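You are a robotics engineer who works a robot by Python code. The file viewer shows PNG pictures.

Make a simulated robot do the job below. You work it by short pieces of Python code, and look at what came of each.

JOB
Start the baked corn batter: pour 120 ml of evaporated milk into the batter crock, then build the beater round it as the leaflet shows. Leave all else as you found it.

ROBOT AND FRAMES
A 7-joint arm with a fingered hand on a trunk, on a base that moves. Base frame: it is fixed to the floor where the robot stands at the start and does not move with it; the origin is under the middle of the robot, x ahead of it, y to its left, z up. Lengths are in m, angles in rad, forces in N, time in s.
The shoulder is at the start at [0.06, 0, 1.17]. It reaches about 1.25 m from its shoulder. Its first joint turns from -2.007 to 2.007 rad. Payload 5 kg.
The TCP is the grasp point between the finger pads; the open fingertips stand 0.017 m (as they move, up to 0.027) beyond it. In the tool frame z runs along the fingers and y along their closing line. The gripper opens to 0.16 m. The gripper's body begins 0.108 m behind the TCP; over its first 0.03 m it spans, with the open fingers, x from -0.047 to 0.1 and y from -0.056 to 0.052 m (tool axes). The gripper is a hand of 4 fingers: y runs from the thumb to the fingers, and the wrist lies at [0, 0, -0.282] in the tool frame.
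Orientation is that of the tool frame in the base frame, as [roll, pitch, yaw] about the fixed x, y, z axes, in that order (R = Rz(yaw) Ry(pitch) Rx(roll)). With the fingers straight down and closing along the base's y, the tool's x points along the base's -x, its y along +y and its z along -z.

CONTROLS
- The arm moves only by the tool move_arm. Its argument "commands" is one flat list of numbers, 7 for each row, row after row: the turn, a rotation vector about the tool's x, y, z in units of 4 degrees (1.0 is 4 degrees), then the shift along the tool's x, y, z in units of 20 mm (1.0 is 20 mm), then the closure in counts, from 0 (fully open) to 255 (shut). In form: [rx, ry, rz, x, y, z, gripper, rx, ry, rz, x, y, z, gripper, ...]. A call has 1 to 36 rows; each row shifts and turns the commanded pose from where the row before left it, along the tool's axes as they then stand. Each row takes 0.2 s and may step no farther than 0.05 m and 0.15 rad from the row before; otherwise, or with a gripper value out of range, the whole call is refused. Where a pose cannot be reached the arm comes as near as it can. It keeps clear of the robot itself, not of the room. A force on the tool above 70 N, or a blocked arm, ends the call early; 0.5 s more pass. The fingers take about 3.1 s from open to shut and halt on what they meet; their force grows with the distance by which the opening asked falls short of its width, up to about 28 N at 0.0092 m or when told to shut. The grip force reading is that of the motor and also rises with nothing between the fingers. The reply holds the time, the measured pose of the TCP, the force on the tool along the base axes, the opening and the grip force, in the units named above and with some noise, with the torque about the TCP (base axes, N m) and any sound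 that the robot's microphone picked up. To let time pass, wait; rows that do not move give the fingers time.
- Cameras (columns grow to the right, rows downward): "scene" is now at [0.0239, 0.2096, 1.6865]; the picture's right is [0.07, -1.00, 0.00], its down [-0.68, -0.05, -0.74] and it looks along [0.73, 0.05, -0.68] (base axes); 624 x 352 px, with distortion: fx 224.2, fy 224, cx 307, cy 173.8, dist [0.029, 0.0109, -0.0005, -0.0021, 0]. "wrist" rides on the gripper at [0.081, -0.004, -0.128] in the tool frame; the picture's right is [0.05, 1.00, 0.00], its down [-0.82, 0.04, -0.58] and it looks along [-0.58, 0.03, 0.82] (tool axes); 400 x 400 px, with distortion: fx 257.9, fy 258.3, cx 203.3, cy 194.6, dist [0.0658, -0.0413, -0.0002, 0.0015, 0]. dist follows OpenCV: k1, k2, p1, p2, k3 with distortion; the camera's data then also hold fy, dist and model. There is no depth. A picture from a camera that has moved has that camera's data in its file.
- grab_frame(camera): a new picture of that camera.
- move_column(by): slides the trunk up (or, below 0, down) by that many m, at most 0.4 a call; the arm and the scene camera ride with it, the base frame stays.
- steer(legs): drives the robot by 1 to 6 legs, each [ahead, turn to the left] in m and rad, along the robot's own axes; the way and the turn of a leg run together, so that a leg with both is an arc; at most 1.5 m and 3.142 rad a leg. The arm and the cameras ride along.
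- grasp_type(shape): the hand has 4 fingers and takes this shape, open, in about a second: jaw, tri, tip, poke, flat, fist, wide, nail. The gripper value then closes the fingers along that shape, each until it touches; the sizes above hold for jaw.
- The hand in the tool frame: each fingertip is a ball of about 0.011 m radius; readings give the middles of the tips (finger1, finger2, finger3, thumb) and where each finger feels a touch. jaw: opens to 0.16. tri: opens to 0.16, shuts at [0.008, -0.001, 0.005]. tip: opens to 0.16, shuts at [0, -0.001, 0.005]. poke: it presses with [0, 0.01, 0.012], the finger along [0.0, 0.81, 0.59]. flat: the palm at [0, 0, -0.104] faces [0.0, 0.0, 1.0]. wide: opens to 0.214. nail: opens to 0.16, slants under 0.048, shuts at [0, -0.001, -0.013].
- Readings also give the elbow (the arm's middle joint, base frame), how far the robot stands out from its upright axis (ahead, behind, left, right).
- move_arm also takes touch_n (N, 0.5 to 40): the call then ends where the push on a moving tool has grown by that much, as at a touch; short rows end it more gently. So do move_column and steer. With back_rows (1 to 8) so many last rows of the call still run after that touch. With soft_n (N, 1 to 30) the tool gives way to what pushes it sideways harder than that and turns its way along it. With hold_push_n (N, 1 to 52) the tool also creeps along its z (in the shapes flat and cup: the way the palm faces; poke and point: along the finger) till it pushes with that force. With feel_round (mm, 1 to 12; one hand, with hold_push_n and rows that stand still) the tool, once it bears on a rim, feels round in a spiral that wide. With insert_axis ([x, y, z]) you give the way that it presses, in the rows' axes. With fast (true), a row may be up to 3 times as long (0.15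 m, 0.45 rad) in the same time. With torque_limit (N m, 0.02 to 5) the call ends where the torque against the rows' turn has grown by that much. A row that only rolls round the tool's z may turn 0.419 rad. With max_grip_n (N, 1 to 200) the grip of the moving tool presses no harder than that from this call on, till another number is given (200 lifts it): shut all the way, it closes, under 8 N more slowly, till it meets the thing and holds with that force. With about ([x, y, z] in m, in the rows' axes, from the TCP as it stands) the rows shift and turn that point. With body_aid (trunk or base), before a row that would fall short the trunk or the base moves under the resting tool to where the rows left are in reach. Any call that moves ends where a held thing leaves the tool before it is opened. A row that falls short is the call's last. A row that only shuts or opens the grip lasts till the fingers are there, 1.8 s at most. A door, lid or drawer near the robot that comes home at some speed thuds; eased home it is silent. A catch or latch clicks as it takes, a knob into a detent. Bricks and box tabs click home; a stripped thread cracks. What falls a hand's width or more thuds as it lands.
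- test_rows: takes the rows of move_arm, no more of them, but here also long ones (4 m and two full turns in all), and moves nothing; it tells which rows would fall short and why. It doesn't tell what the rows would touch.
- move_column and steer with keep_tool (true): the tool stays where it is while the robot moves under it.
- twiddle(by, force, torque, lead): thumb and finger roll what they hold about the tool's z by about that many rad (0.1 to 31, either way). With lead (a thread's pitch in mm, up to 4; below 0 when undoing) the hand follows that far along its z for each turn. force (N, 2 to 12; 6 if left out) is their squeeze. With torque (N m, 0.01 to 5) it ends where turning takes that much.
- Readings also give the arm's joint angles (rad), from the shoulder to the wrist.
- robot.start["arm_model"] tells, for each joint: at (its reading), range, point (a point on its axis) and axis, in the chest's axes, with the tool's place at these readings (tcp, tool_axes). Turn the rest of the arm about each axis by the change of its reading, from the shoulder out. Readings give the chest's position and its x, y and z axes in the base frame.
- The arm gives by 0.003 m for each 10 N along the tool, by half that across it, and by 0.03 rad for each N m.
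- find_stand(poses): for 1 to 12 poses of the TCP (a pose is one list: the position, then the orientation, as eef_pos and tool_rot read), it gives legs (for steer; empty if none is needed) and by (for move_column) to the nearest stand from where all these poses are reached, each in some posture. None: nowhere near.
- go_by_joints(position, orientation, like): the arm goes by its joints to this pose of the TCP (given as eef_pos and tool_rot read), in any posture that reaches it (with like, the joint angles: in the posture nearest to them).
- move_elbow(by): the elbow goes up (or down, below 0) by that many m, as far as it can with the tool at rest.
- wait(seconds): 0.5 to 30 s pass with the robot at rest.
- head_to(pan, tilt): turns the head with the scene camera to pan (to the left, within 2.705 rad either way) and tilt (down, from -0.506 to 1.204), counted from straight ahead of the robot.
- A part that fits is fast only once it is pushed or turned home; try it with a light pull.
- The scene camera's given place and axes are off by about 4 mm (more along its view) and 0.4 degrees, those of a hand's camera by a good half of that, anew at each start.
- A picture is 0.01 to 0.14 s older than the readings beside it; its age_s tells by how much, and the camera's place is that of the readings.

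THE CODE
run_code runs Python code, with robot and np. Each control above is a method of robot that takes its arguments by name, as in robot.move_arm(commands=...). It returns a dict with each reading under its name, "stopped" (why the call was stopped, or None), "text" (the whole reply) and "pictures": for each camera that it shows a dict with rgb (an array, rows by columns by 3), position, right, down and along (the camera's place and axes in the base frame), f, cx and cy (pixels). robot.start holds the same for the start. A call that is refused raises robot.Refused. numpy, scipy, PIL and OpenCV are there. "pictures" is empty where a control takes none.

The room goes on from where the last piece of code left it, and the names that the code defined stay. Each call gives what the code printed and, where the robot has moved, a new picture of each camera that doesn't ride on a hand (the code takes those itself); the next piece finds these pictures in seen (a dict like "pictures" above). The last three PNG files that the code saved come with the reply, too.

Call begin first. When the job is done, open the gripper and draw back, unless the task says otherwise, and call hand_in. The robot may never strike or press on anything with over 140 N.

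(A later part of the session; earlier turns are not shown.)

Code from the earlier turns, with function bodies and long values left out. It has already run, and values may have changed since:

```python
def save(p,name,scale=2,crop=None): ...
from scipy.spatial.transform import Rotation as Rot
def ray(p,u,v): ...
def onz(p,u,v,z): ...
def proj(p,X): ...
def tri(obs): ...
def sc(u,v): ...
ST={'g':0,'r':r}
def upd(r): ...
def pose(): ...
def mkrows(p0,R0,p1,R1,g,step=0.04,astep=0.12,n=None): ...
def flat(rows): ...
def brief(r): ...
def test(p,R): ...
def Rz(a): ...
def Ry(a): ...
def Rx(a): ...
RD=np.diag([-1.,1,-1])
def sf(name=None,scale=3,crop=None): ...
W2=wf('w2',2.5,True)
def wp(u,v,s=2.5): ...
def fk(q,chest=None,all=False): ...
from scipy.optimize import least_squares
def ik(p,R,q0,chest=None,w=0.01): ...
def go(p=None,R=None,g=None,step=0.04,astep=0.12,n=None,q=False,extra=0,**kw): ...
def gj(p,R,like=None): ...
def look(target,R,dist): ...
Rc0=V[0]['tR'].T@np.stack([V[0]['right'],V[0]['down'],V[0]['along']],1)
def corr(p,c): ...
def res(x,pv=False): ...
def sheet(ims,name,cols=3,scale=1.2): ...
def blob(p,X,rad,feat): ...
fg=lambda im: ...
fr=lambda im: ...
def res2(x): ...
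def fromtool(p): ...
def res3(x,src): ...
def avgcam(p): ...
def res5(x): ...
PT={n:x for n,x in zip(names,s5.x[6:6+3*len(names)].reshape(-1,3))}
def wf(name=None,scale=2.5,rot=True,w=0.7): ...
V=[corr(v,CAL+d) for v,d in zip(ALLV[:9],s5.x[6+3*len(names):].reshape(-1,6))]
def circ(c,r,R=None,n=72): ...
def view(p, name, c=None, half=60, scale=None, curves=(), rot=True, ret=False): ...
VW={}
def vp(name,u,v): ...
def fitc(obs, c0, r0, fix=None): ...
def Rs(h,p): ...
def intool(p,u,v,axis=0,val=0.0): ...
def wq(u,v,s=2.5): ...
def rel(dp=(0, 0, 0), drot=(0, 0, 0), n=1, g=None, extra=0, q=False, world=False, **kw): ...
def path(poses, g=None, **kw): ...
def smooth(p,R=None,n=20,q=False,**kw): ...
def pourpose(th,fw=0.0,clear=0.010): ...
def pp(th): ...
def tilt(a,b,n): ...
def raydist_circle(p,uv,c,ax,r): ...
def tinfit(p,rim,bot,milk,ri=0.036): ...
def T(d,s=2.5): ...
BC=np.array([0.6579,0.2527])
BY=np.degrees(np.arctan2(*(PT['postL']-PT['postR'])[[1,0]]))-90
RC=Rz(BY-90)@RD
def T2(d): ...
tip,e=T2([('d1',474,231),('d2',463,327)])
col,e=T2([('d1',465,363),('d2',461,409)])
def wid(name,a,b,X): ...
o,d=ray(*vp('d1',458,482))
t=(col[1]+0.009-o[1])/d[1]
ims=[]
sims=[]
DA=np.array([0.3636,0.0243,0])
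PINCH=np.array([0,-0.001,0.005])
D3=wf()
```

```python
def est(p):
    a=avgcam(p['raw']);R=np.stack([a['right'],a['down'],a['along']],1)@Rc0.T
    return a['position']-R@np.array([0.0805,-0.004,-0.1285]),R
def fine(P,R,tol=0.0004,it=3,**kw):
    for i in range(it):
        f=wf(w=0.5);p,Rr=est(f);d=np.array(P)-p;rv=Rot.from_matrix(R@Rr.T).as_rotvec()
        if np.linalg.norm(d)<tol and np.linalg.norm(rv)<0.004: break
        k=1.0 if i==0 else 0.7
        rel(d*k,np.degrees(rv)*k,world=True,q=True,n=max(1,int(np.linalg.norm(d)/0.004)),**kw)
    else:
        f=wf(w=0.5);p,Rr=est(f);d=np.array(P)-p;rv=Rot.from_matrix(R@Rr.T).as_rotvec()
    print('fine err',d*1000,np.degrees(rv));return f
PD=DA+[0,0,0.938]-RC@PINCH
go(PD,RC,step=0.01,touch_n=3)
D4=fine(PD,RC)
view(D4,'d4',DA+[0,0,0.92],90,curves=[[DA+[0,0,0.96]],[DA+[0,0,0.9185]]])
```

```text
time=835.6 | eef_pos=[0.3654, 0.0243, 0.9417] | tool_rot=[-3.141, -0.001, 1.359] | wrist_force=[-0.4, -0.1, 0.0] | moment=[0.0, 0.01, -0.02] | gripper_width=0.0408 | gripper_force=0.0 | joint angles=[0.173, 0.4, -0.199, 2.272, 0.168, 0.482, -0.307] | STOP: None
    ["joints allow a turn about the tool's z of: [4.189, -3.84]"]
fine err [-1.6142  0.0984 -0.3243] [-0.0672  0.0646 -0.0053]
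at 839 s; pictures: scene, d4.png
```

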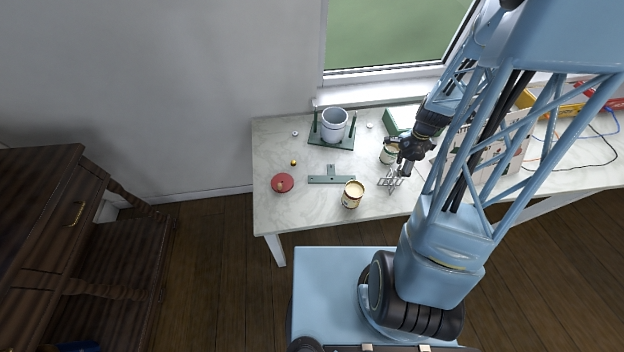

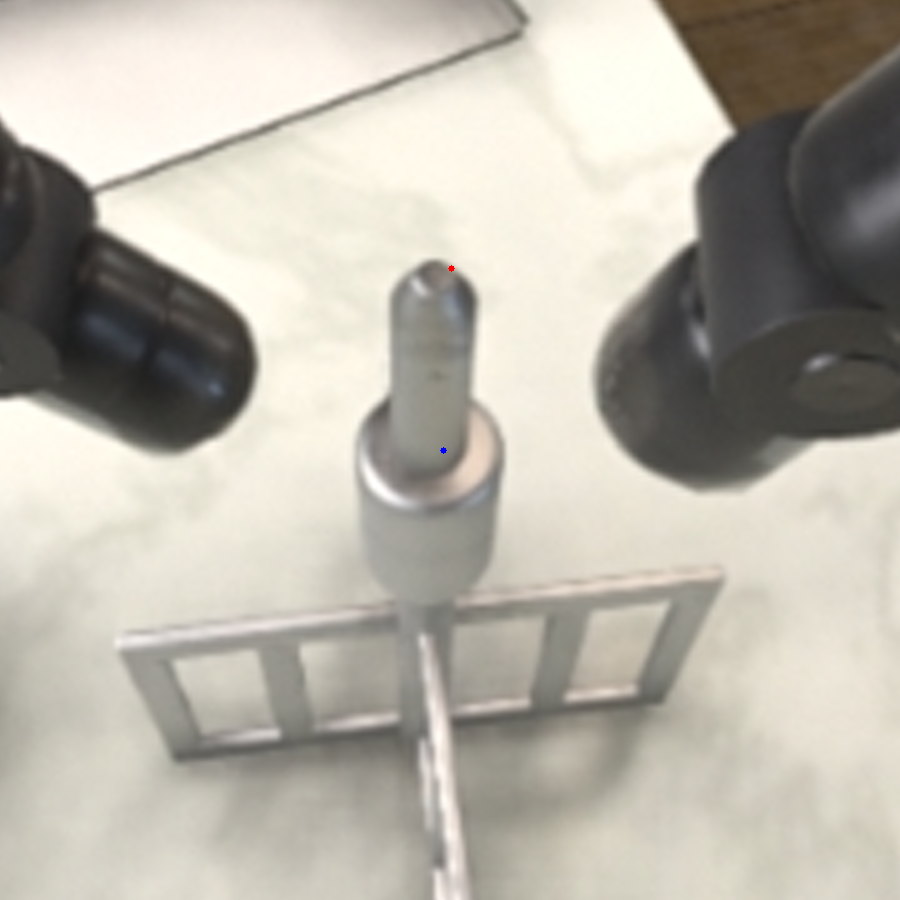

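```python
rel(g=228,extra=1,q=True,max_grip_n=5)
rel(g=255,extra=3,max_grip_n=5)
r=rel(g=255,extra=2,max_grip_n=14);print(r['fingertips'])
D5=wf();DZ0=est(D5)[0]
rel((0,0,-0.03),n=8)
r=upd(robot.wait(seconds=4));print(r['mean force'])
D6=wf();view(D6,'d6',(200,150),130)
```

```text
time=842.9 | eef_pos=[0.3657, 0.024, 0.9439] | tool_rot=[-3.141, -0.001, 1.361] | wrist_force=[-1.1, 0.3, -0.5] | moment=[0.03, -0.01, -0.01] | gripper_width=0.007 | gripper_force=5.1 | joint angles=[0.175, 0.396, -0.201, 2.274, 0.166, 0.485, -0.307] | STOP: None
    ['mean force: [-0.55, -0.07, 0.11]', 'touch: [-, [0.0004, 0.0052, 0.0058], -, [-0.0004, -0.005, 0.003]]', "joints allow a turn about the tool's z of: [4.189, -3.84]"]
time=843.8 | eef_pos=[0.3659, 0.024, 0.9435] | tool_rot=[-3.141, -0.001, 1.359] | wrist_force=[-0.3, 0.3, -0.8] | moment=[-0.01, -0.03, 0.0] | gripper_width=0.0076 | gripper_force=14.2 | joint angles=[0.175, 0.396, -0.201, 2.274, 0.168, 0.483, -0.309] | STOP: None
    ['mean force: [-0.33, -0.07, 0.09]', 'touch: [-, [-0.0009, 0.0048, 0.0062], -, [0.0011, -0.0045, 0.0029]]', "joints allow a turn about the tool's z of: [4.189, -3.84]"]
[[0.0302, 0.0959, 0.0027], [0.0005, 0.013, 0.0055], [-0.0299, 0.0951, 0.0046], [0.0005, -0.015, 0.003]]
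time=846.5 | eef_pos=[0.3646, 0.0241, 0.9745] | tool_rot=[3.141, -0.001, 1.359] | wrist_force=[0.3, -0.9, -1.8] | moment=[0.01, 0.0, -0.01] | gripper_width=0.0075 | gripper_force=13.7 | joint angles=[0.155, 0.337, -0.22, 2.262, 0.138, 0.552, -0.281] | STOP: None
    ['touch: [-, [-0.0008, 0.0052, 0.0056], -, [-0.0007, -0.005, 0.0037]]', "joints allow a turn about the tool's z of: [4.189, -3.84]"]
[0.03, 0.07, -1.75]
at 851 s; pictures: scene, d6.png
```

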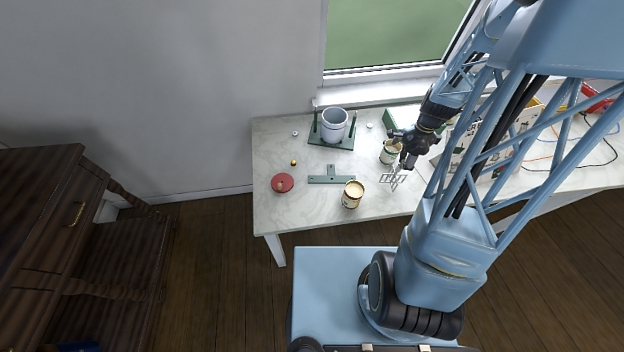

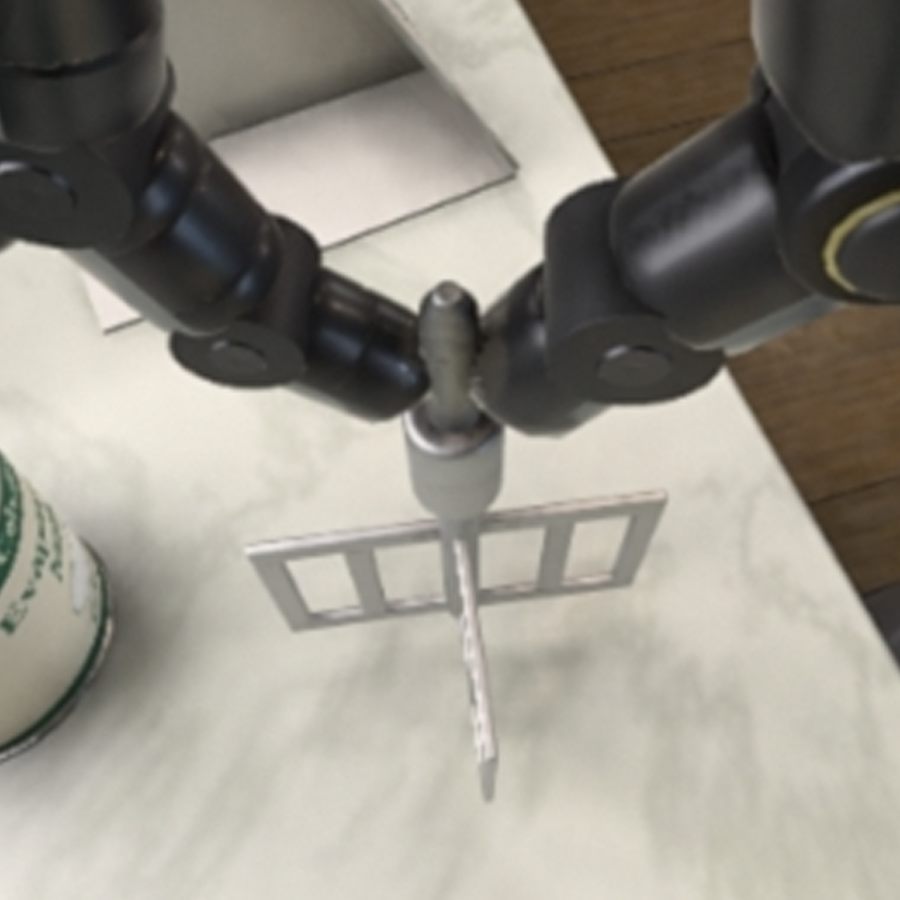

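```python
def fitpose(name,model,uvs,p0,R0):
    p=VW[name][0];U=np.array([vp(name,*a)[1:] for a in uvs]);M=np.array(model,float)
    f=lambda x:(proj(p,M@(Rot.from_rotvec(x[3:]).as_matrix()@R0).T+x[:3])-U).ravel()
    s=least_squares(f,np.r_[p0,0,0,0],x_scale=[.001]*3+[.01]*3)
    return s.x[:3],Rot.from_rotvec(s.x[3:]).as_matrix()@R0,s.fun.round(2)
DM=[(0,0,0.1595),(0,0,0.1185),(0.051,0,0.0635),(0.0505,0,0),(-0.051,0,0.0635),(-0.0505,0,0),(0,0.051,0.0635),(0,0.0505,0)]
print(fitpose('d4',DM[:6],[(435,275),(431,447),(117,640),(178,759),(725,572),(661,702)],DA+[0,0,.8],Rz(-2.6)))
pD,RDs,e=fitpose('d6',DM,[(448,292),(454,420),(247,549),(295,630),(667,494),(630,585),(489,760),(489,799)],DA+[0,0,.83],Rz(-2.6))
print(pD,np.degrees(Rot.from_matrix(RDs).as_rotvec()),e)
tp,tR=est(D6);DinT=(tR.T@(pD-tp),tR.T@RDs);print(DinT)
```

```text
(array([0.3654, 0.025 , 0.7989]), array([[ 0.999 ,  0.0453, -0.002 ],
       [-0.0453,  0.9989, -0.0112],
       [ 0.0015,  0.0113,  0.9999]]), array([-0.06,  0.95,  0.15, -0.79, -0.5 , -0.68,  0.16,  0.61,  0.42, -0.81, -0.17,  0.65]))
[0.3604 0.0252 0.8293] [ 0.6041  1.987  -2.4307] [ 0.2  -0.07  0.1   1.1  -0.42 -0.73  0.15  0.79  0.3  -1.18  0.16  0.54 -0.59 -0.22  0.13 -0.2 ]
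(array([-0.    , -0.0046,  0.1441]), array([[ 0.1664,  0.986 , -0.0027],
       [ 0.9855, -0.1663,  0.0356],
       [ 0.0347, -0.0086, -0.9994]]))
at 851 s; pictures: none, as the robot has not moved
```

```python
RDT=Ry(-2.0)@RC
def dpose(z,xy=BC): return np.array([xy[0],xy[1],z])-RDT@DinT[0]
smooth([0.38,0.06,1.15],RC,n=16,q=True)
smooth(dpose(1.005),RDT,n=24,q=True)
smooth(dpose(0.945),RDT,n=10,q=True)
D7=wf(w=1.5)
tp,tR=est(D7);Mw=np.array(DM)@(tR@DinT[1]).T+tp+tR@DinT[0]
view(D7,'d7',(200,150),150,curves=[Mw,circ([BC[0],BC[1],0.937],0.0609),[PT['postR']]])
```

```text
at 864 s; pictures: scene, d7.png
```

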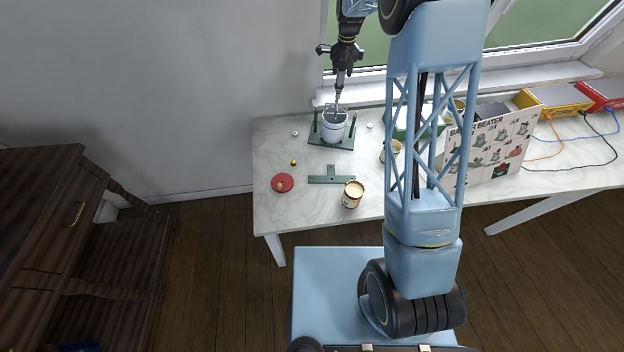

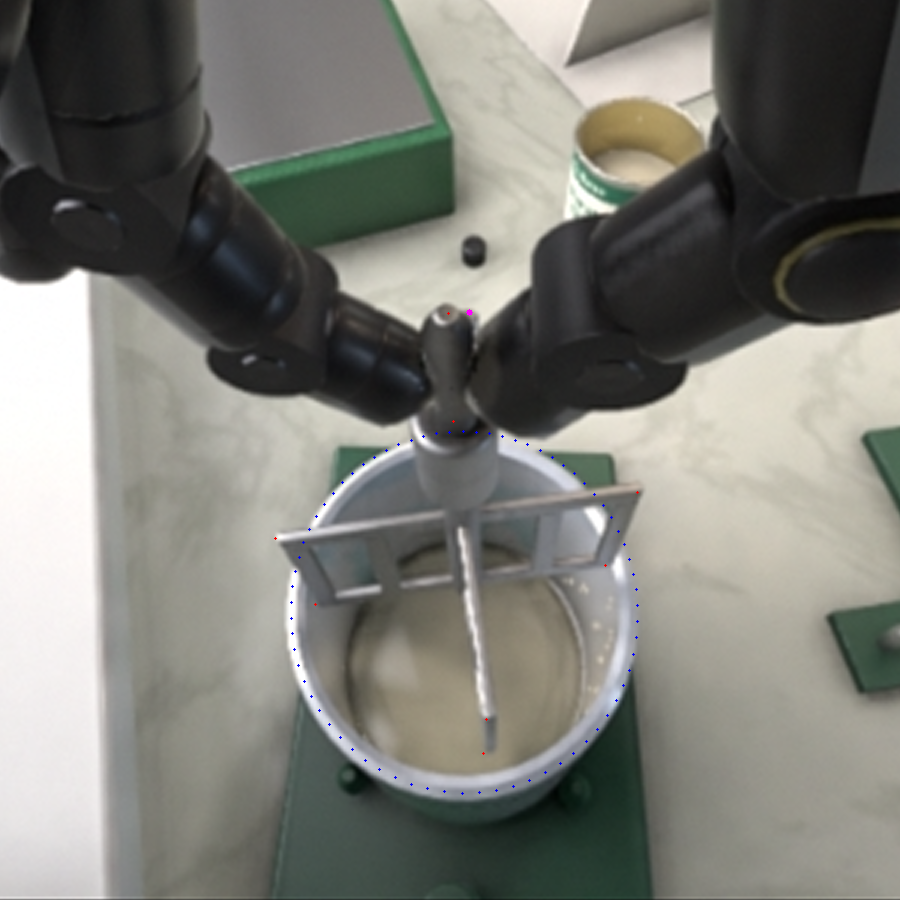

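```python
pD,RDs,e=fitpose('d7',DM,[(446,314),(455,426),(277,537),(321,603),(642,487),(615,573),(489,717),(490,752)],np.r_[BC,0.945],Rz(-2.6))
print(pD,np.degrees(Rot.from_matrix(RDs).as_rotvec()),e)
x,e=fitc([vp('d7',*a) for a in [(285,620),(637,620),(460,801),(335,745),(590,740),(560,463),(360,467)]],[BC[0],BC[1],0.937],0.061,{2:0.936});print(x,e)
DinT=(tR.T@(pD-tp),tR.T@RDs)
```

```text
[0.6561 0.2544 0.9449] [ 0.5903  0.7617 -2.6934] [ 0.13 -0.04  0.18  1.59 -1.19 -0.27 -0.41 -0.13  0.01 -1.83  0.87  2.19  0.13 -0.86  0.26 -0.52]
[0.659  0.2534 0.936  0.0618] 0.00037630634922969586
at 864 s; pictures: none, as the robot has not moved
```

```python
rel((0,-0.0012,0),(0,-0.8,0),world=True,n=2,q=True)
r=rel((0,0,-0.05),world=True,n=12,touch_n=2)
D8=wf(w=1)
view(D8,'d8',(200,150),150,curves=[circ([BC[0],BC[1],0.937],0.0609),[PT['postR']]])
```

```text
time=867.2 | eef_pos=[0.6583, 0.2515, 1.0401] | tool_rot=[3.096, -0.005, 1.364] | wrist_force=[-0.3, 0.0, -1.4] | moment=[-0.03, 0.0, -0.02] | gripper_width=0.0075 | gripper_force=14.1 | joint angles=[-0.155, 0.63, -0.093, 1.546, 0.059, 0.923, 0.244] | STOP: None
    ['touch: [-, [0.0, 0.0048, 0.0054], -, [0.0005, -0.005, 0.0039]]', "joints allow a turn about the tool's z of: [3.316, -4.014]"]
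at 868 s; pictures: scene, d8.png
```

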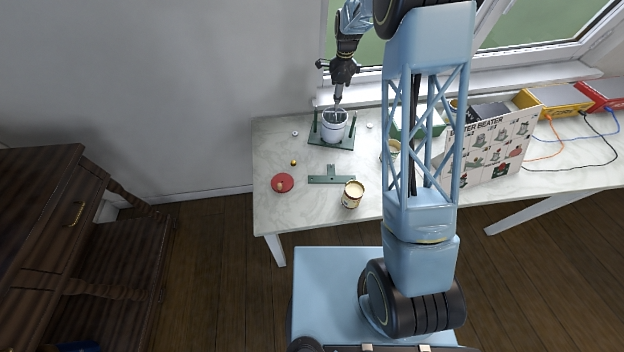

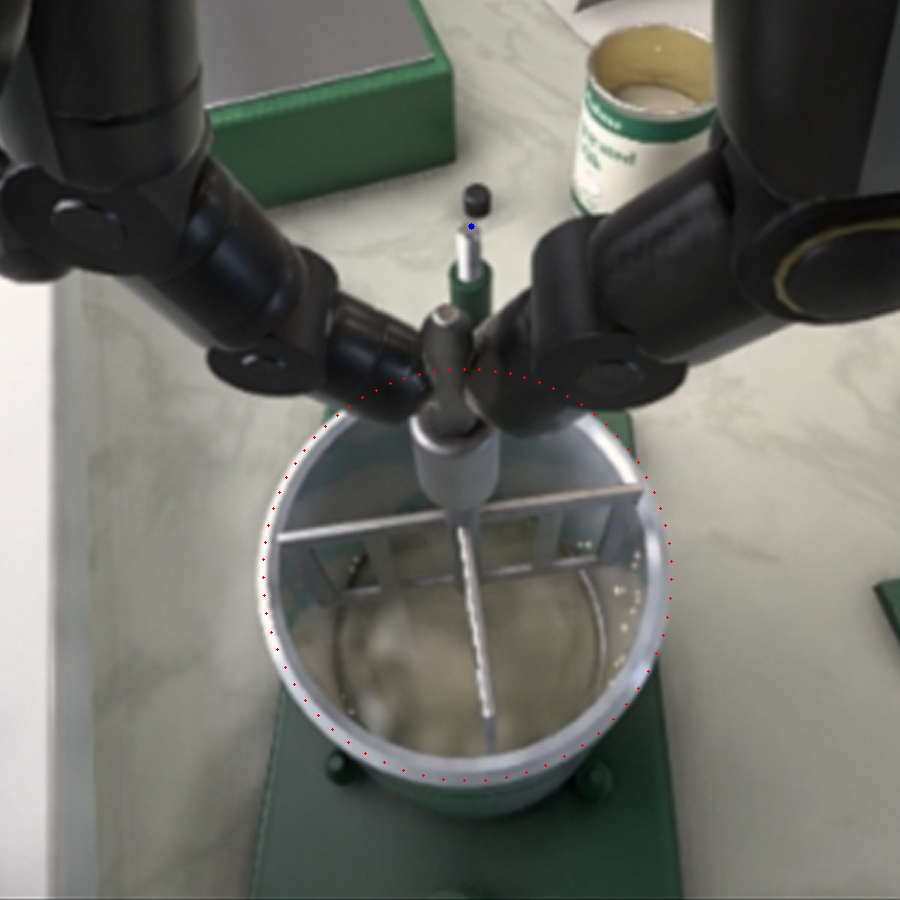

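```python
r=rel((0,0,-0.055),world=True,n=14,touch_n=2)
r=rel((0,0,-0.03),world=True,n=20,touch_n=2)
r=upd(robot.wait(seconds=3));print(r['mean force'],r['eef_pos'],DZ0)
D9=wf(w=0)
view(D9,'d9',(200,190),170,curves=[circ([BC[0],BC[1],0.937],0.0609),[PT['postR']]])
```

```text
time=871.5 | eef_pos=[0.6576, 0.2532, 0.9852] | tool_rot=[3.096, -0.005, 1.364] | wrist_force=[0.1, 0.6, -2.1] | moment=[0.0, -0.02, -0.02] | gripper_width=0.0075 | gripper_force=14.6 | joint angles=[-0.162, 0.688, -0.101, 1.578, 0.077, 0.836, 0.232] | STOP: None
    ['touch: [-, [0.0, 0.0048, 0.0052], -, [0.0001, -0.0048, 0.0046]]', "joints allow a turn about the tool's z of: [3.491, -4.014]"]
time=875.2 | eef_pos=[0.6566, 0.2536, 0.9632] | tool_rot=[3.096, -0.005, 1.364] | wrist_force=[-0.5, -0.4, -1.0] | moment=[0.01, -0.02, -0.02] | gripper_width=0.0073 | gripper_force=13.9 | joint angles=[-0.162, 0.71, -0.099, 1.587, 0.08, 0.803, 0.23] | STOP: stopped in row 16: the force on the tool changed by as much as was asked; the commanded pose now lies on the row's line, as far along as the tool got
    ['touch: [-, [-0.0002, 0.0044, 0.0045], -, [-0.0001, -0.0051, 0.0038]]', "joints allow a turn about the tool's z of: [3.491, -4.014]", "stopped in row 16: the force on the tool changed by as much as was asked; the commanded pose now lies on the row's line, as far along as the tool got"]
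[-0.12, -0.16, -1.39] [0.6567, 0.2536, 0.9633] [0.3662 0.024  0.943 ]
at 878 s; pictures: scene, d9.png
```

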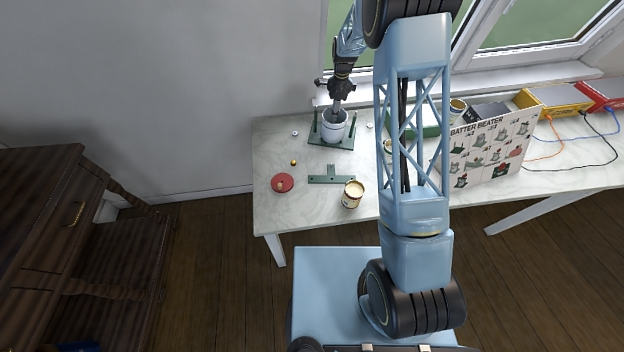

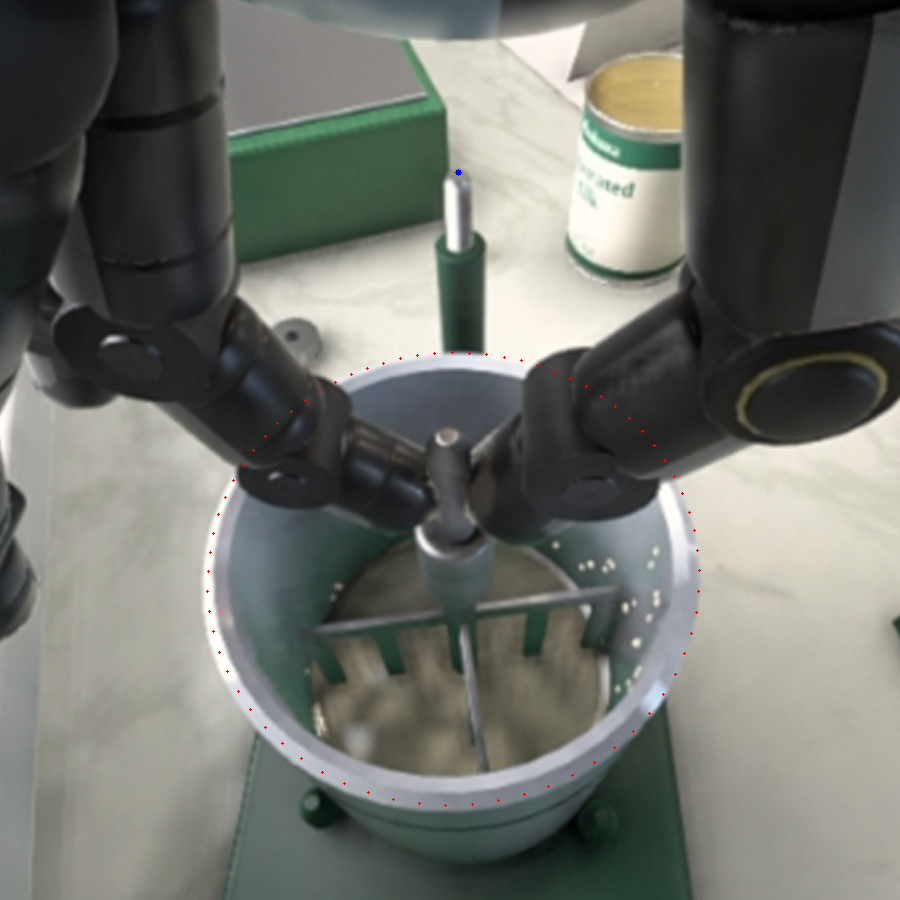

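```python
rel((0,0,-0.0008),world=True,q=True);r=upd(robot.wait(seconds=2));print(r['mean force'])
rel(g=225,extra=1,q=True);rel(g=195,extra=1,q=True)
rel((0,0,0.075),world=True,n=8,q=True)
E1=wf();view(E1,'e1',np.r_[BC,0.96],110,curves=[[np.r_[BC,0.9795]],[PT['postR']],[PT['postL']]])
r=upd(robot.grasp_type(shape='jaw'));ST['g']=0
go((0.585,0.268,1.03),Rz(BY)@Ry(5)@RD,q=True)
E2=wf();view(E2,'e2',np.r_[BC,0.97],130,curves=[[np.r_[BC,0.9795]],[PT['postR']],[PT['postL']]])
```

```text
[-0.41, -0.03, -0.06]
at 891 s; pictures: scene, e1.png, e2.png
```

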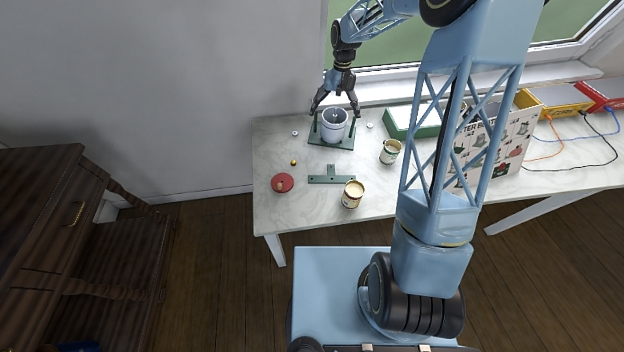

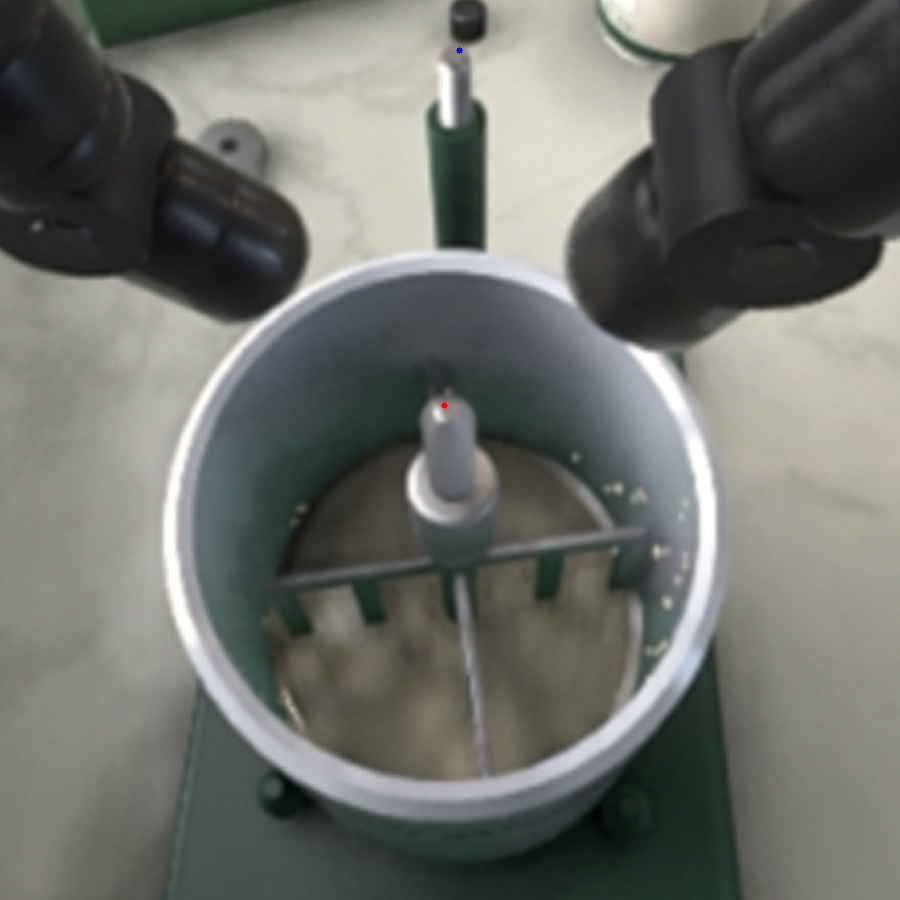

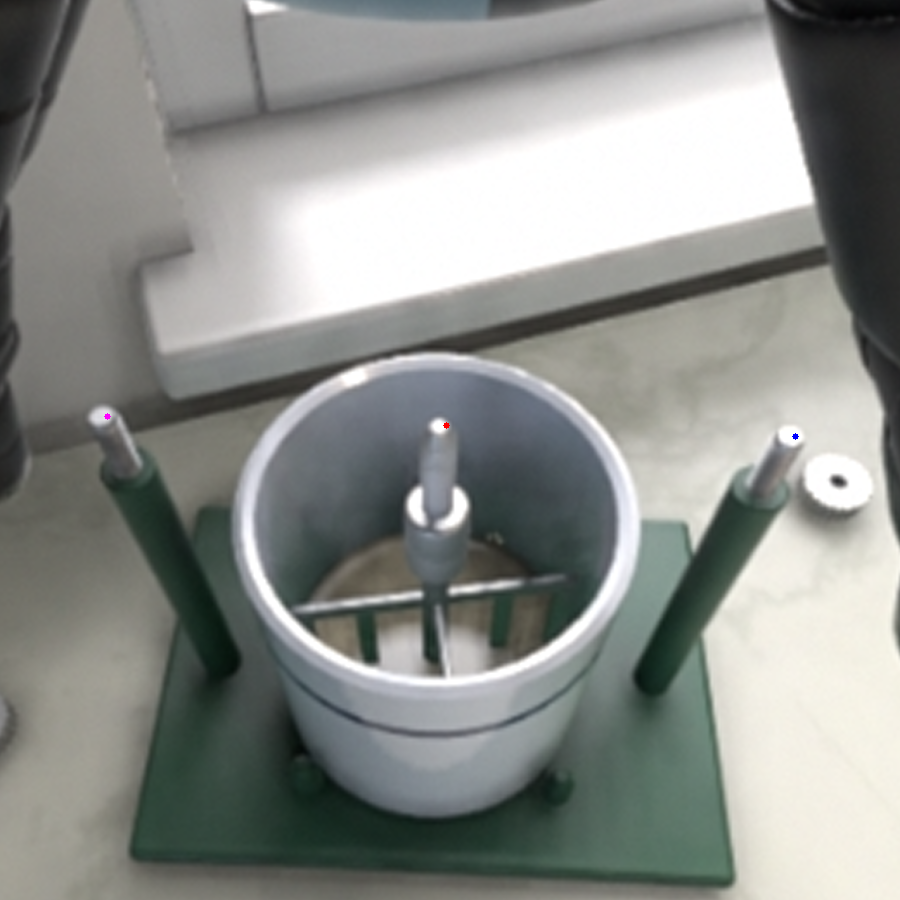

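```python
print('corn',fitc([(V[0],*wp(*a)) for a in [(835,732),(735,850),(987,880),(770,765),(940,775)]]+[(W2,*wp(*a)) for a in [(385,811),(304,900),(460,895),(380,989)]],[0.26,0.2,0.91],0.038))
BRC=PT['brC'].copy();BRY=np.degrees(np.arctan2(*(PT['brL']-PT['brR'])[[1,0]]))-90;print(BRC,BRY)
RB=Rz(90+BRY)@RD
PBG=BRC+Rz(BRY)@np.array([0.0305,0,0]);PBG=PBG+0.001*RB[:,1]
go((0.48,0.27,1.06),Rz(30)@RD,q=True,g=52)
test([PBG[0],PBG[1],0.95],RB)
go([PBG[0],PBG[1],0.95],RB)
go([PBG[0],PBG[1],0.86],RB,step=0.02,touch_n=4)
H1=wf();view(H1,'h1',None,scale=2.5,curves=[[PT['brL']],[PT['brC']],[PT['brR']],[PT['brpeg']]])
```

```text
corn (array([0.2849, 0.2   , 0.9028, 0.0398]), 0.0009296833804598211)
[0.3938 0.2741 0.8087] -0.5600156104177643
every row is in reach
fingertips at the last pose, as now bent (base frame): [[0.349, 0.245, 0.944], [0.35, 0.275, 0.944], [0.35, 0.305, 0.944], [0.499, 0.274, 0.944]]
time=895.1 | eef_pos=[0.423, 0.2744, 0.9499] | tool_rot=[3.136, 0.004, -1.578] | wrist_force=[0.6, 0.7, -0.2] | moment=[-0.02, 0.0, -0.04] | gripper_width=0.1269 | gripper_force=0.0 | joint angles=[0.379, 0.51, 0.646, 2.183, -0.524, 0.611, -2.499] | STOP: None
    ["joints allow a turn about the tool's z of: [6.283, -1.047]"]
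time=899.3 | eef_pos=[0.4236, 0.2763, 0.8594] | tool_rot=[3.139, 0.002, -1.586] | wrist_force=[0.0, -0.2, 0.4] | moment=[0.01, 0.01, -0.01] | gripper_width=0.1269 | gripper_force=0.0 | joint angles=[0.239, 0.653, 0.478, 2.192, -0.689, 0.45, -2.347] | STOP: None
    ["joints allow a turn about the tool's z of: [6.283, -1.047]"]
at 900 s; pictures: scene, h1.png
```

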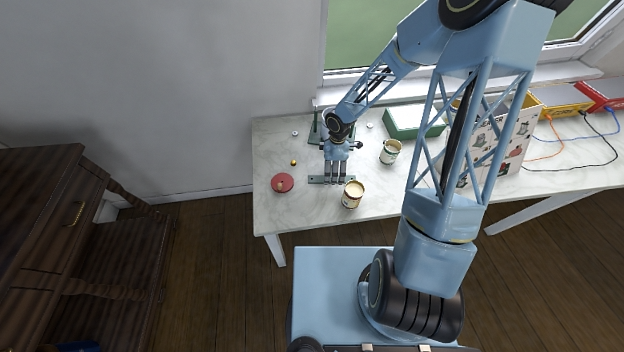

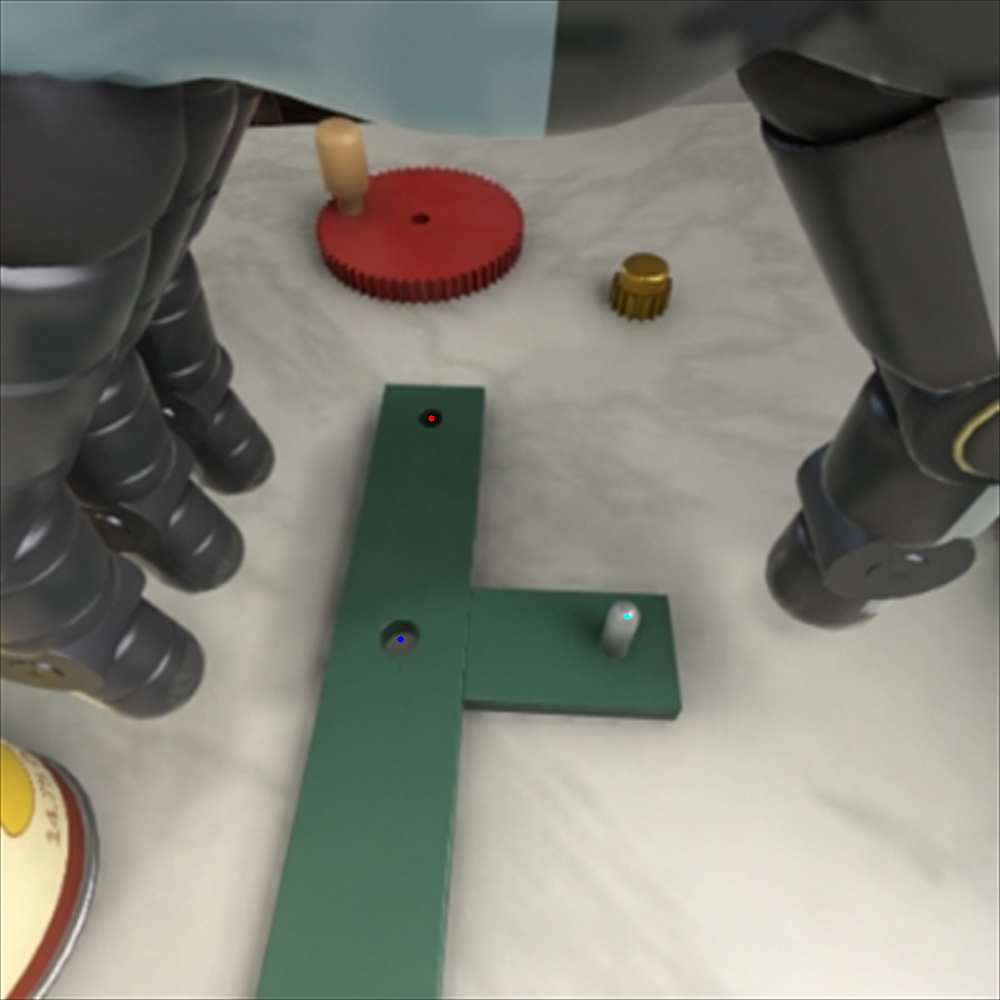

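```python
go([PBG[0],PBG[1],0.83],RB,step=0.01,touch_n=3,g=65,extra=2)
H2=fine([PBG[0],PBG[1],0.826],RB,it=1)
r=rel((0,0,0.016),n=16,touch_n=3)
r=upd(robot.wait(seconds=2));print(r['mean force'],r['moment'],r['eef_pos'],r.get('touch'))
H3=wf(w=0);view(H3,'h1',None,scale=2.5,curves=[[PT['brL']],[PT['brC']],[PT['brR']],[PT['brpeg']]]);print(est(H3)[0])
```

```text
time=901.9 | eef_pos=[0.4237, 0.2717, 0.83] | tool_rot=[-3.137, 0.002, -1.577] | wrist_force=[0.2, -0.2, 0.5] | moment=[-0.01, 0.03, 0.01] | gripper_width=0.1191 | gripper_force=0.1 | joint angles=[0.192, 0.698, 0.414, 2.192, -0.75, 0.386, -2.304] | STOP: None
    ['mean force: [-0.13, 0.01, 0.21]', "joints allow a turn about the tool's z of: [6.283, -1.047]"]
fine err [-0.9276  0.1603  1.0675] [-0.078  -0.225   0.1687]
time=906.1 | eef_pos=[0.423, 0.2749, 0.8169] | tool_rot=[3.135, 0.003, -1.585] | wrist_force=[-0.1, 0.5, 0.9] | moment=[0.0, 0.03, 0.05] | gripper_width=0.1194 | gripper_force=0.0 | joint angles=[0.176, 0.723, 0.4, 2.182, -0.756, 0.38, -2.288] | STOP: stopped in row 11: the force on the tool changed by as much as was asked; the commanded pose now lies on the row's line, as far along as the tool got
    ['touch: [-, -, [-0.028, 0.0751, 0.0181], -]', "joints allow a turn about the tool's z of: [6.283, -1.047]", "stopped in row 11: the force on the tool changed by as much as was asked; the commanded pose now lies on the row's line, as far along as the tool got"]
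[0.01, 0.05, 0.46] [0.03, 0.02, 0.01] [0.423, 0.2748, 0.8169] [None, None, [-0.0286, 0.0754, 0.0174], None]
[0.4234 0.2744 0.8168]
at 908 s; pictures: scene, h1.png
```

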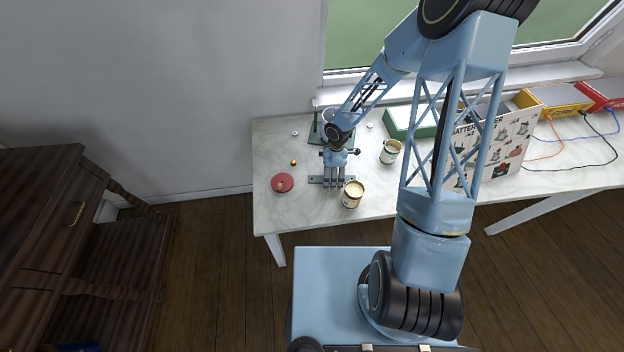

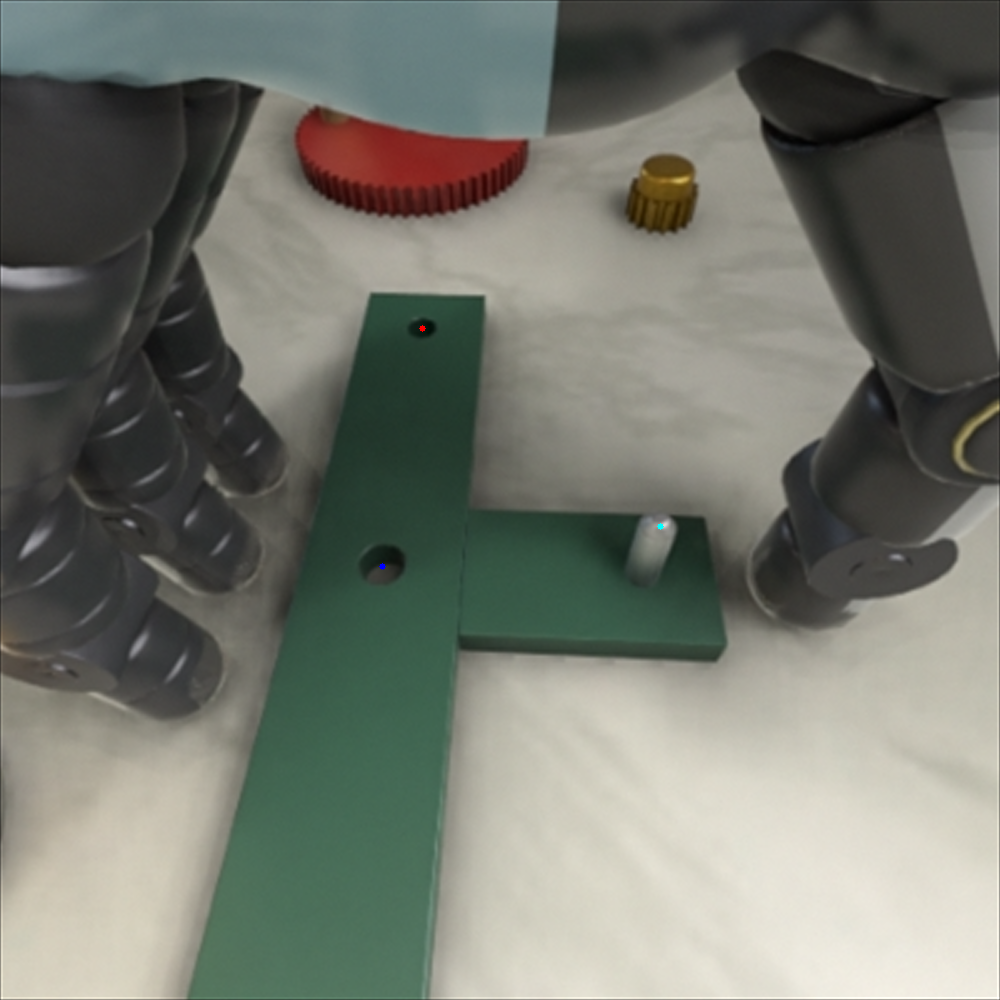

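```python
r=rel(g=255,extra=5,max_grip_n=6,hold_push_n=3)
r=rel(g=255,extra=3,max_grip_n=18);print(r['fingertips'])
H4=wf()
r=rel((0,0,-0.016),n=4)
r=upd(robot.wait(seconds=4));print(r['mean force'],r['moment'],r['eef_pos'],r.get('touch'))
H5=wf('h5',w=0)
```

```text
time=910.0 | eef_pos=[0.4223, 0.2733, 0.8169] | tool_rot=[3.135, 0.003, -1.584] | wrist_force=[-1.6, -0.5, 1.1] | moment=[0.01, 0.08, -0.01] | gripper_width=0.094 | gripper_force=5.6 | joint angles=[0.176, 0.723, 0.401, 2.183, -0.754, 0.382, -2.288] | STOP: None
    ['mean force: [-1.16, -0.09, 3.35]', 'touch: [[0.0295, 0.0485, 0.0072], [-0.0002, 0.0514, 0.0111], [-0.0296, 0.0503, 0.0098], [0.0, -0.0539, 0.0076]]', "joints allow a turn about the tool's z of: [6.283, -1.047]"]
time=910.9 | eef_pos=[0.4222, 0.2733, 0.8172] | tool_rot=[3.135, 0.002, -1.584] | wrist_force=[-1.4, 0.0, 2.1] | moment=[0.06, 0.05, -0.01] | gripper_width=0.092 | gripper_force=17.6 | joint angles=[0.175, 0.721, 0.4, 2.185, -0.756, 0.379, -2.286] | STOP: None
    ['mean force: [-1.09, -0.16, 1.76]', 'touch: [[0.0298, 0.0477, 0.0074], [-0.0005, 0.049, 0.0092], [-0.0309, 0.0484, 0.0088], [0.0, -0.054, 0.0082]]', "joints allow a turn about the tool's z of: [6.283, -1.047]"]
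[[0.0306, 0.0554, 0.0062], [-0.0006, 0.0549, 0.0056], [-0.0302, 0.0566, 0.0056], [-0.0005, -0.063, 0.0041]]
time=912.9 | eef_pos=[0.4233, 0.2741, 0.8306] | tool_rot=[3.137, 0.002, -1.585] | wrist_force=[0.1, 0.1, -3.3] | moment=[0.04, -0.05, -0.02] | gripper_width=0.0727 | gripper_force=17.9 | joint angles=[0.197, 0.696, 0.428, 2.19, -0.738, 0.401, -2.302] | STOP: None
    ['touch: [[0.03, 0.0467, 0.0178], [-0.0002, 0.0463, 0.019], [-0.0312, 0.0463, 0.0193], [0.0007, -0.0414, 0.0049]]', "joints allow a turn about the tool's z of: [6.283, -1.047]"]
[-0.03, 0.02, -3.03] [0.03, -0.04, 0.0] [0.4238, 0.2752, 0.8329] [[0.0313, 0.0465, 0.02], [0.0003, 0.0468, 0.0188], [-0.0313, 0.0469, 0.0192], [0.0007, -0.0406, 0.0046]]
at 917 s; pictures: scene, h5.png
```

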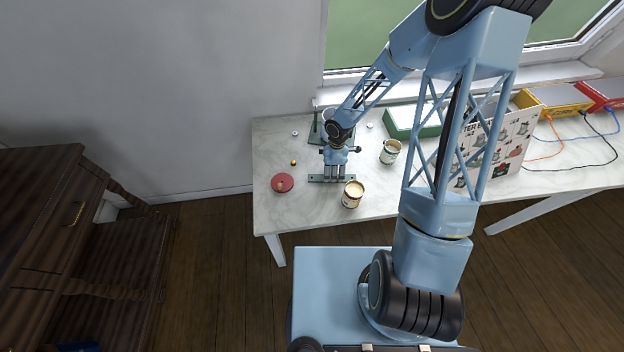

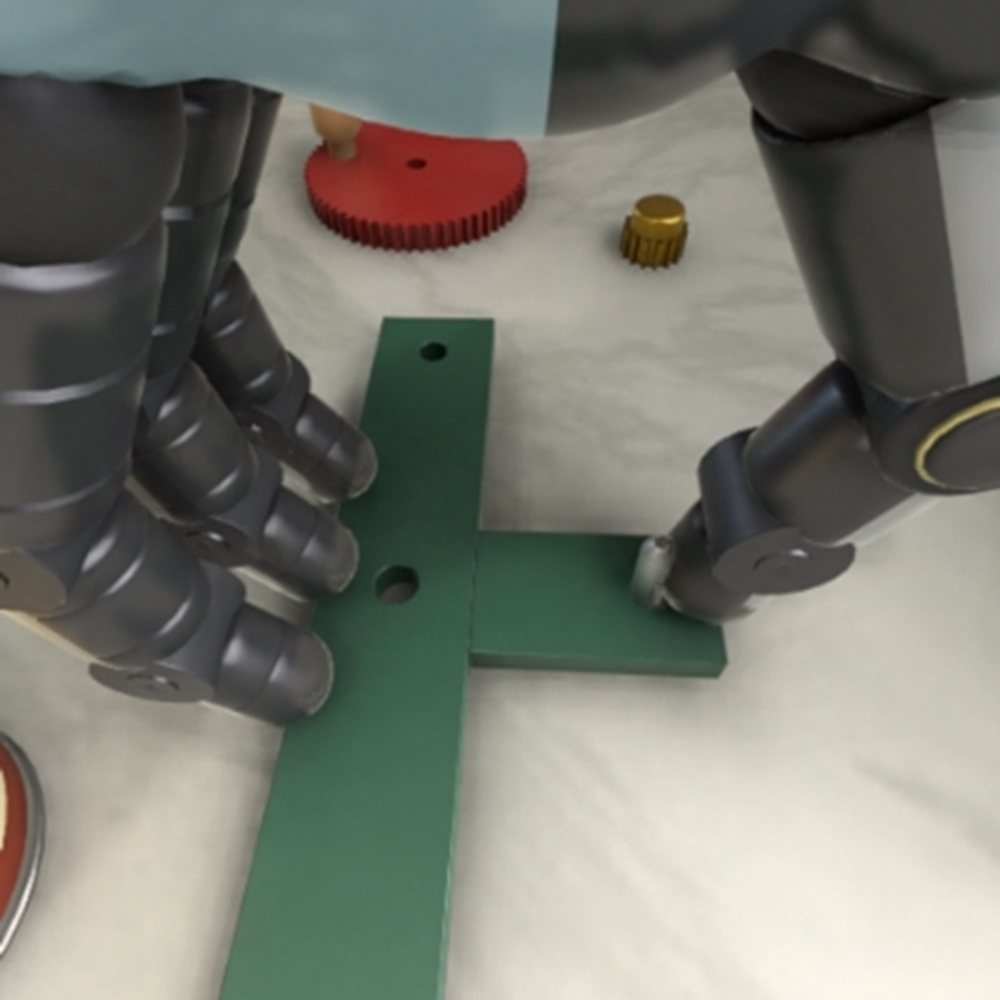

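```python
r=upd(robot.wait(seconds=15));print(r['mean force'],r['moment'],r['gripper_width'],r['fingertips'],r.get('touch'))
H6=wf(w=0)
a=view(H5,'h5z',(215,170),90,ret=True);b=view(H6,'h6z',(215,170),90,ret=True)
sheet([a,b],'hz',2,0.9)
view(ims[4],'nz',(200,190),80)
```

```text
[-0.06, -0.04, -3.03] [0.01, -0.07, 0.0] 0.0727 [[0.0304, 0.0463, 0.0069], [-0.0008, 0.0462, 0.0071], [-0.0303, 0.0454, 0.0074], [0.0002, -0.0506, 0.0039]] [[0.0316, 0.0467, 0.0191], [0.0005, 0.0472, 0.0193], [-0.0307, 0.0466, 0.0192], [0.0008, -0.04, 0.0055]]
at 932 s; pictures: scene, hz.png, nz.png
```

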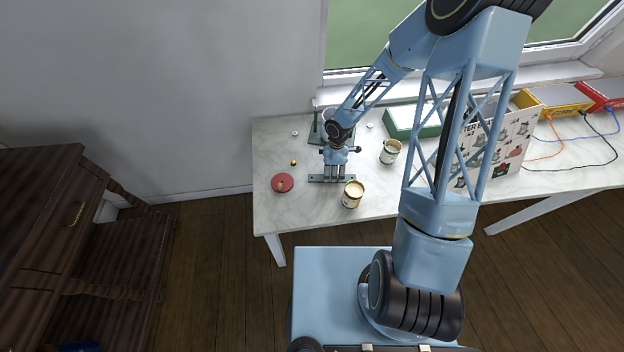

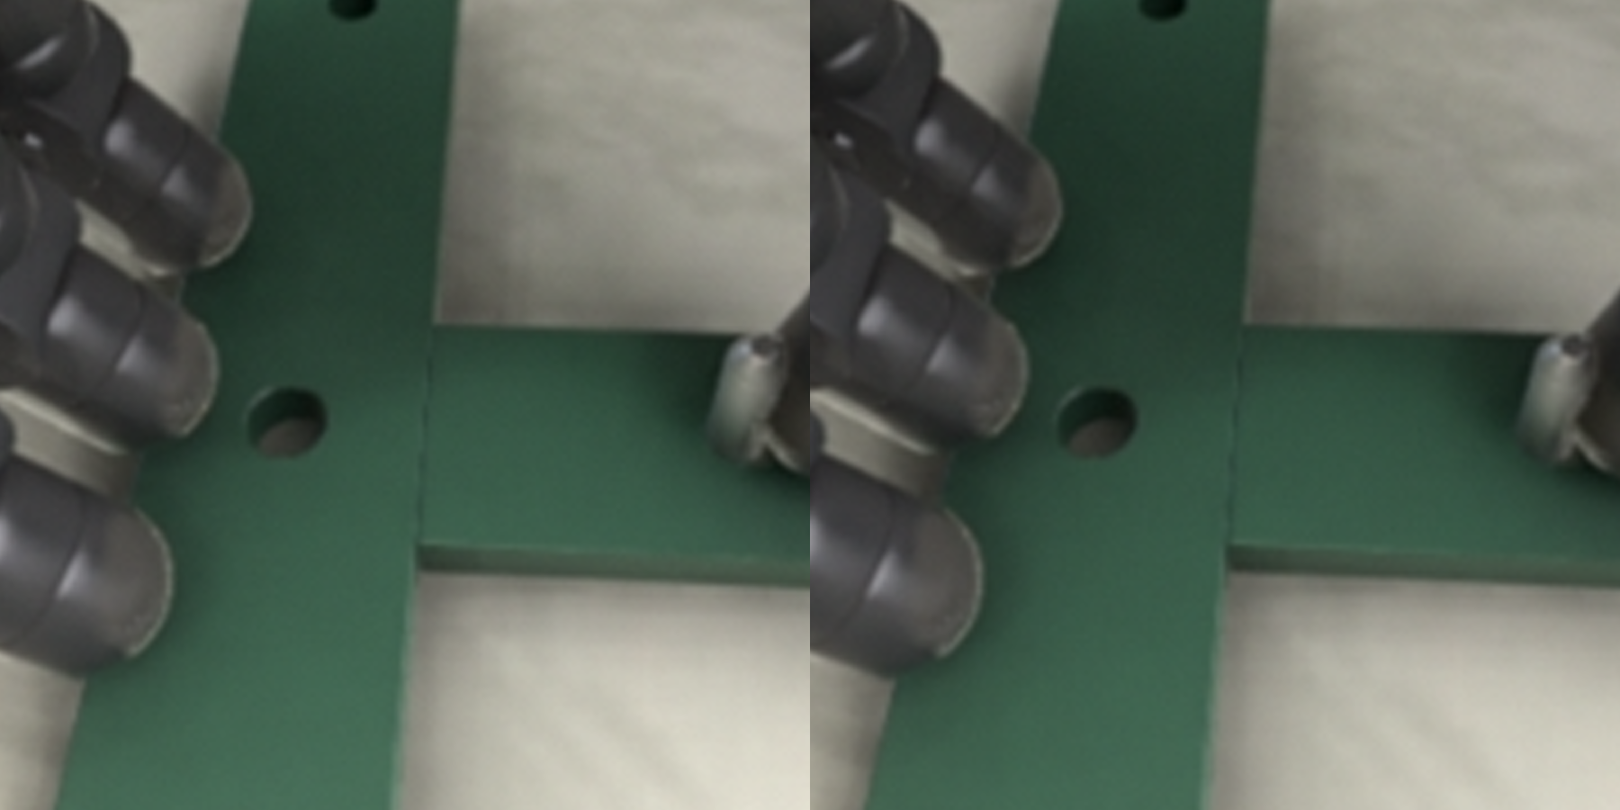

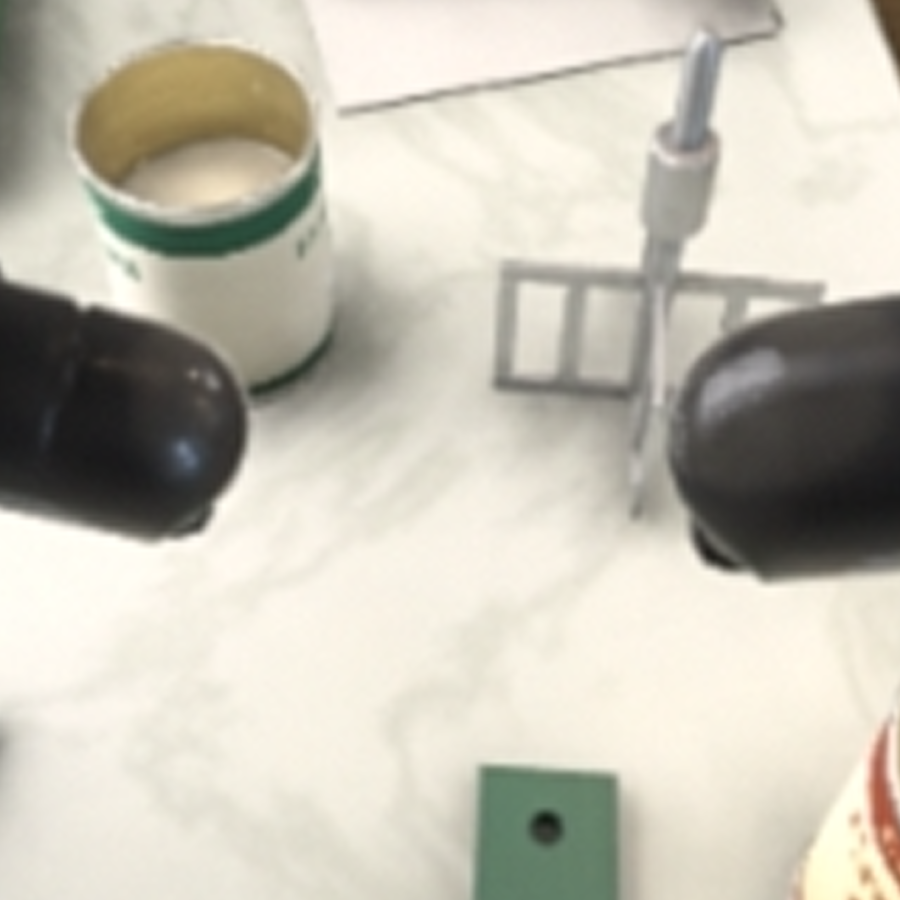

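```python
# model from the on-table picture H3 (top face z=0.8087), bridge frame: x along the arm, y along the bar
def mdl(uv,z=0.8087): return Rz(-BRY)@(onz(H3,*wp(*uv),z)-np.r_[onz(H3,*wp(382,564),0.8087)])
uv3=[(422,327),(382,564),(370,293),(485,296),(726,641),(461,633),(469,510)]
BM=[mdl(a) for a in uv3];print(np.array(BM))
view(H6,'h6',None,scale=2.5)
pB,RBs,e=fitpose('h6',BM,[(433,351),(396,584),(383,318),(494,319),(727,657),(472,654),(479,532)],BRC+[0,0,.004],Rz(BRY))
print(pB,np.degrees(Rot.from_matrix(RBs).as_rotvec()),e)
tp,tR=est(H6)
for n,m in dict(front=(-0.02,0,0),hole=(0,0,0),pegbase=(0.0635,0,0)).items(): print(n,tR.T@(pB+RBs@m-tp))
```

```text
[[-0.      0.0902  0.    ]
 [ 0.      0.      0.    ]
 [-0.0197  0.1071  0.    ]
 [ 0.0197  0.1072  0.    ]
 [ 0.0811 -0.0166  0.    ]
 [ 0.0209 -0.0175  0.    ]
 [ 0.0203  0.0173  0.    ]]
[0.3963 0.2742 0.8147] [ 0.3031 -1.9556 -0.9409] [-0.   -0.02 -0.14 -0.59  0.04 -0.14  0.14  0.16 -0.07 -0.41  0.08  0.78  0.02  0.21]
front [0.0005 0.0472 0.019 ]
hole [0.0005 0.0273 0.0183]
pegbase [ 0.0008 -0.0362  0.0158]
at 932 s; pictures: h6.png
```

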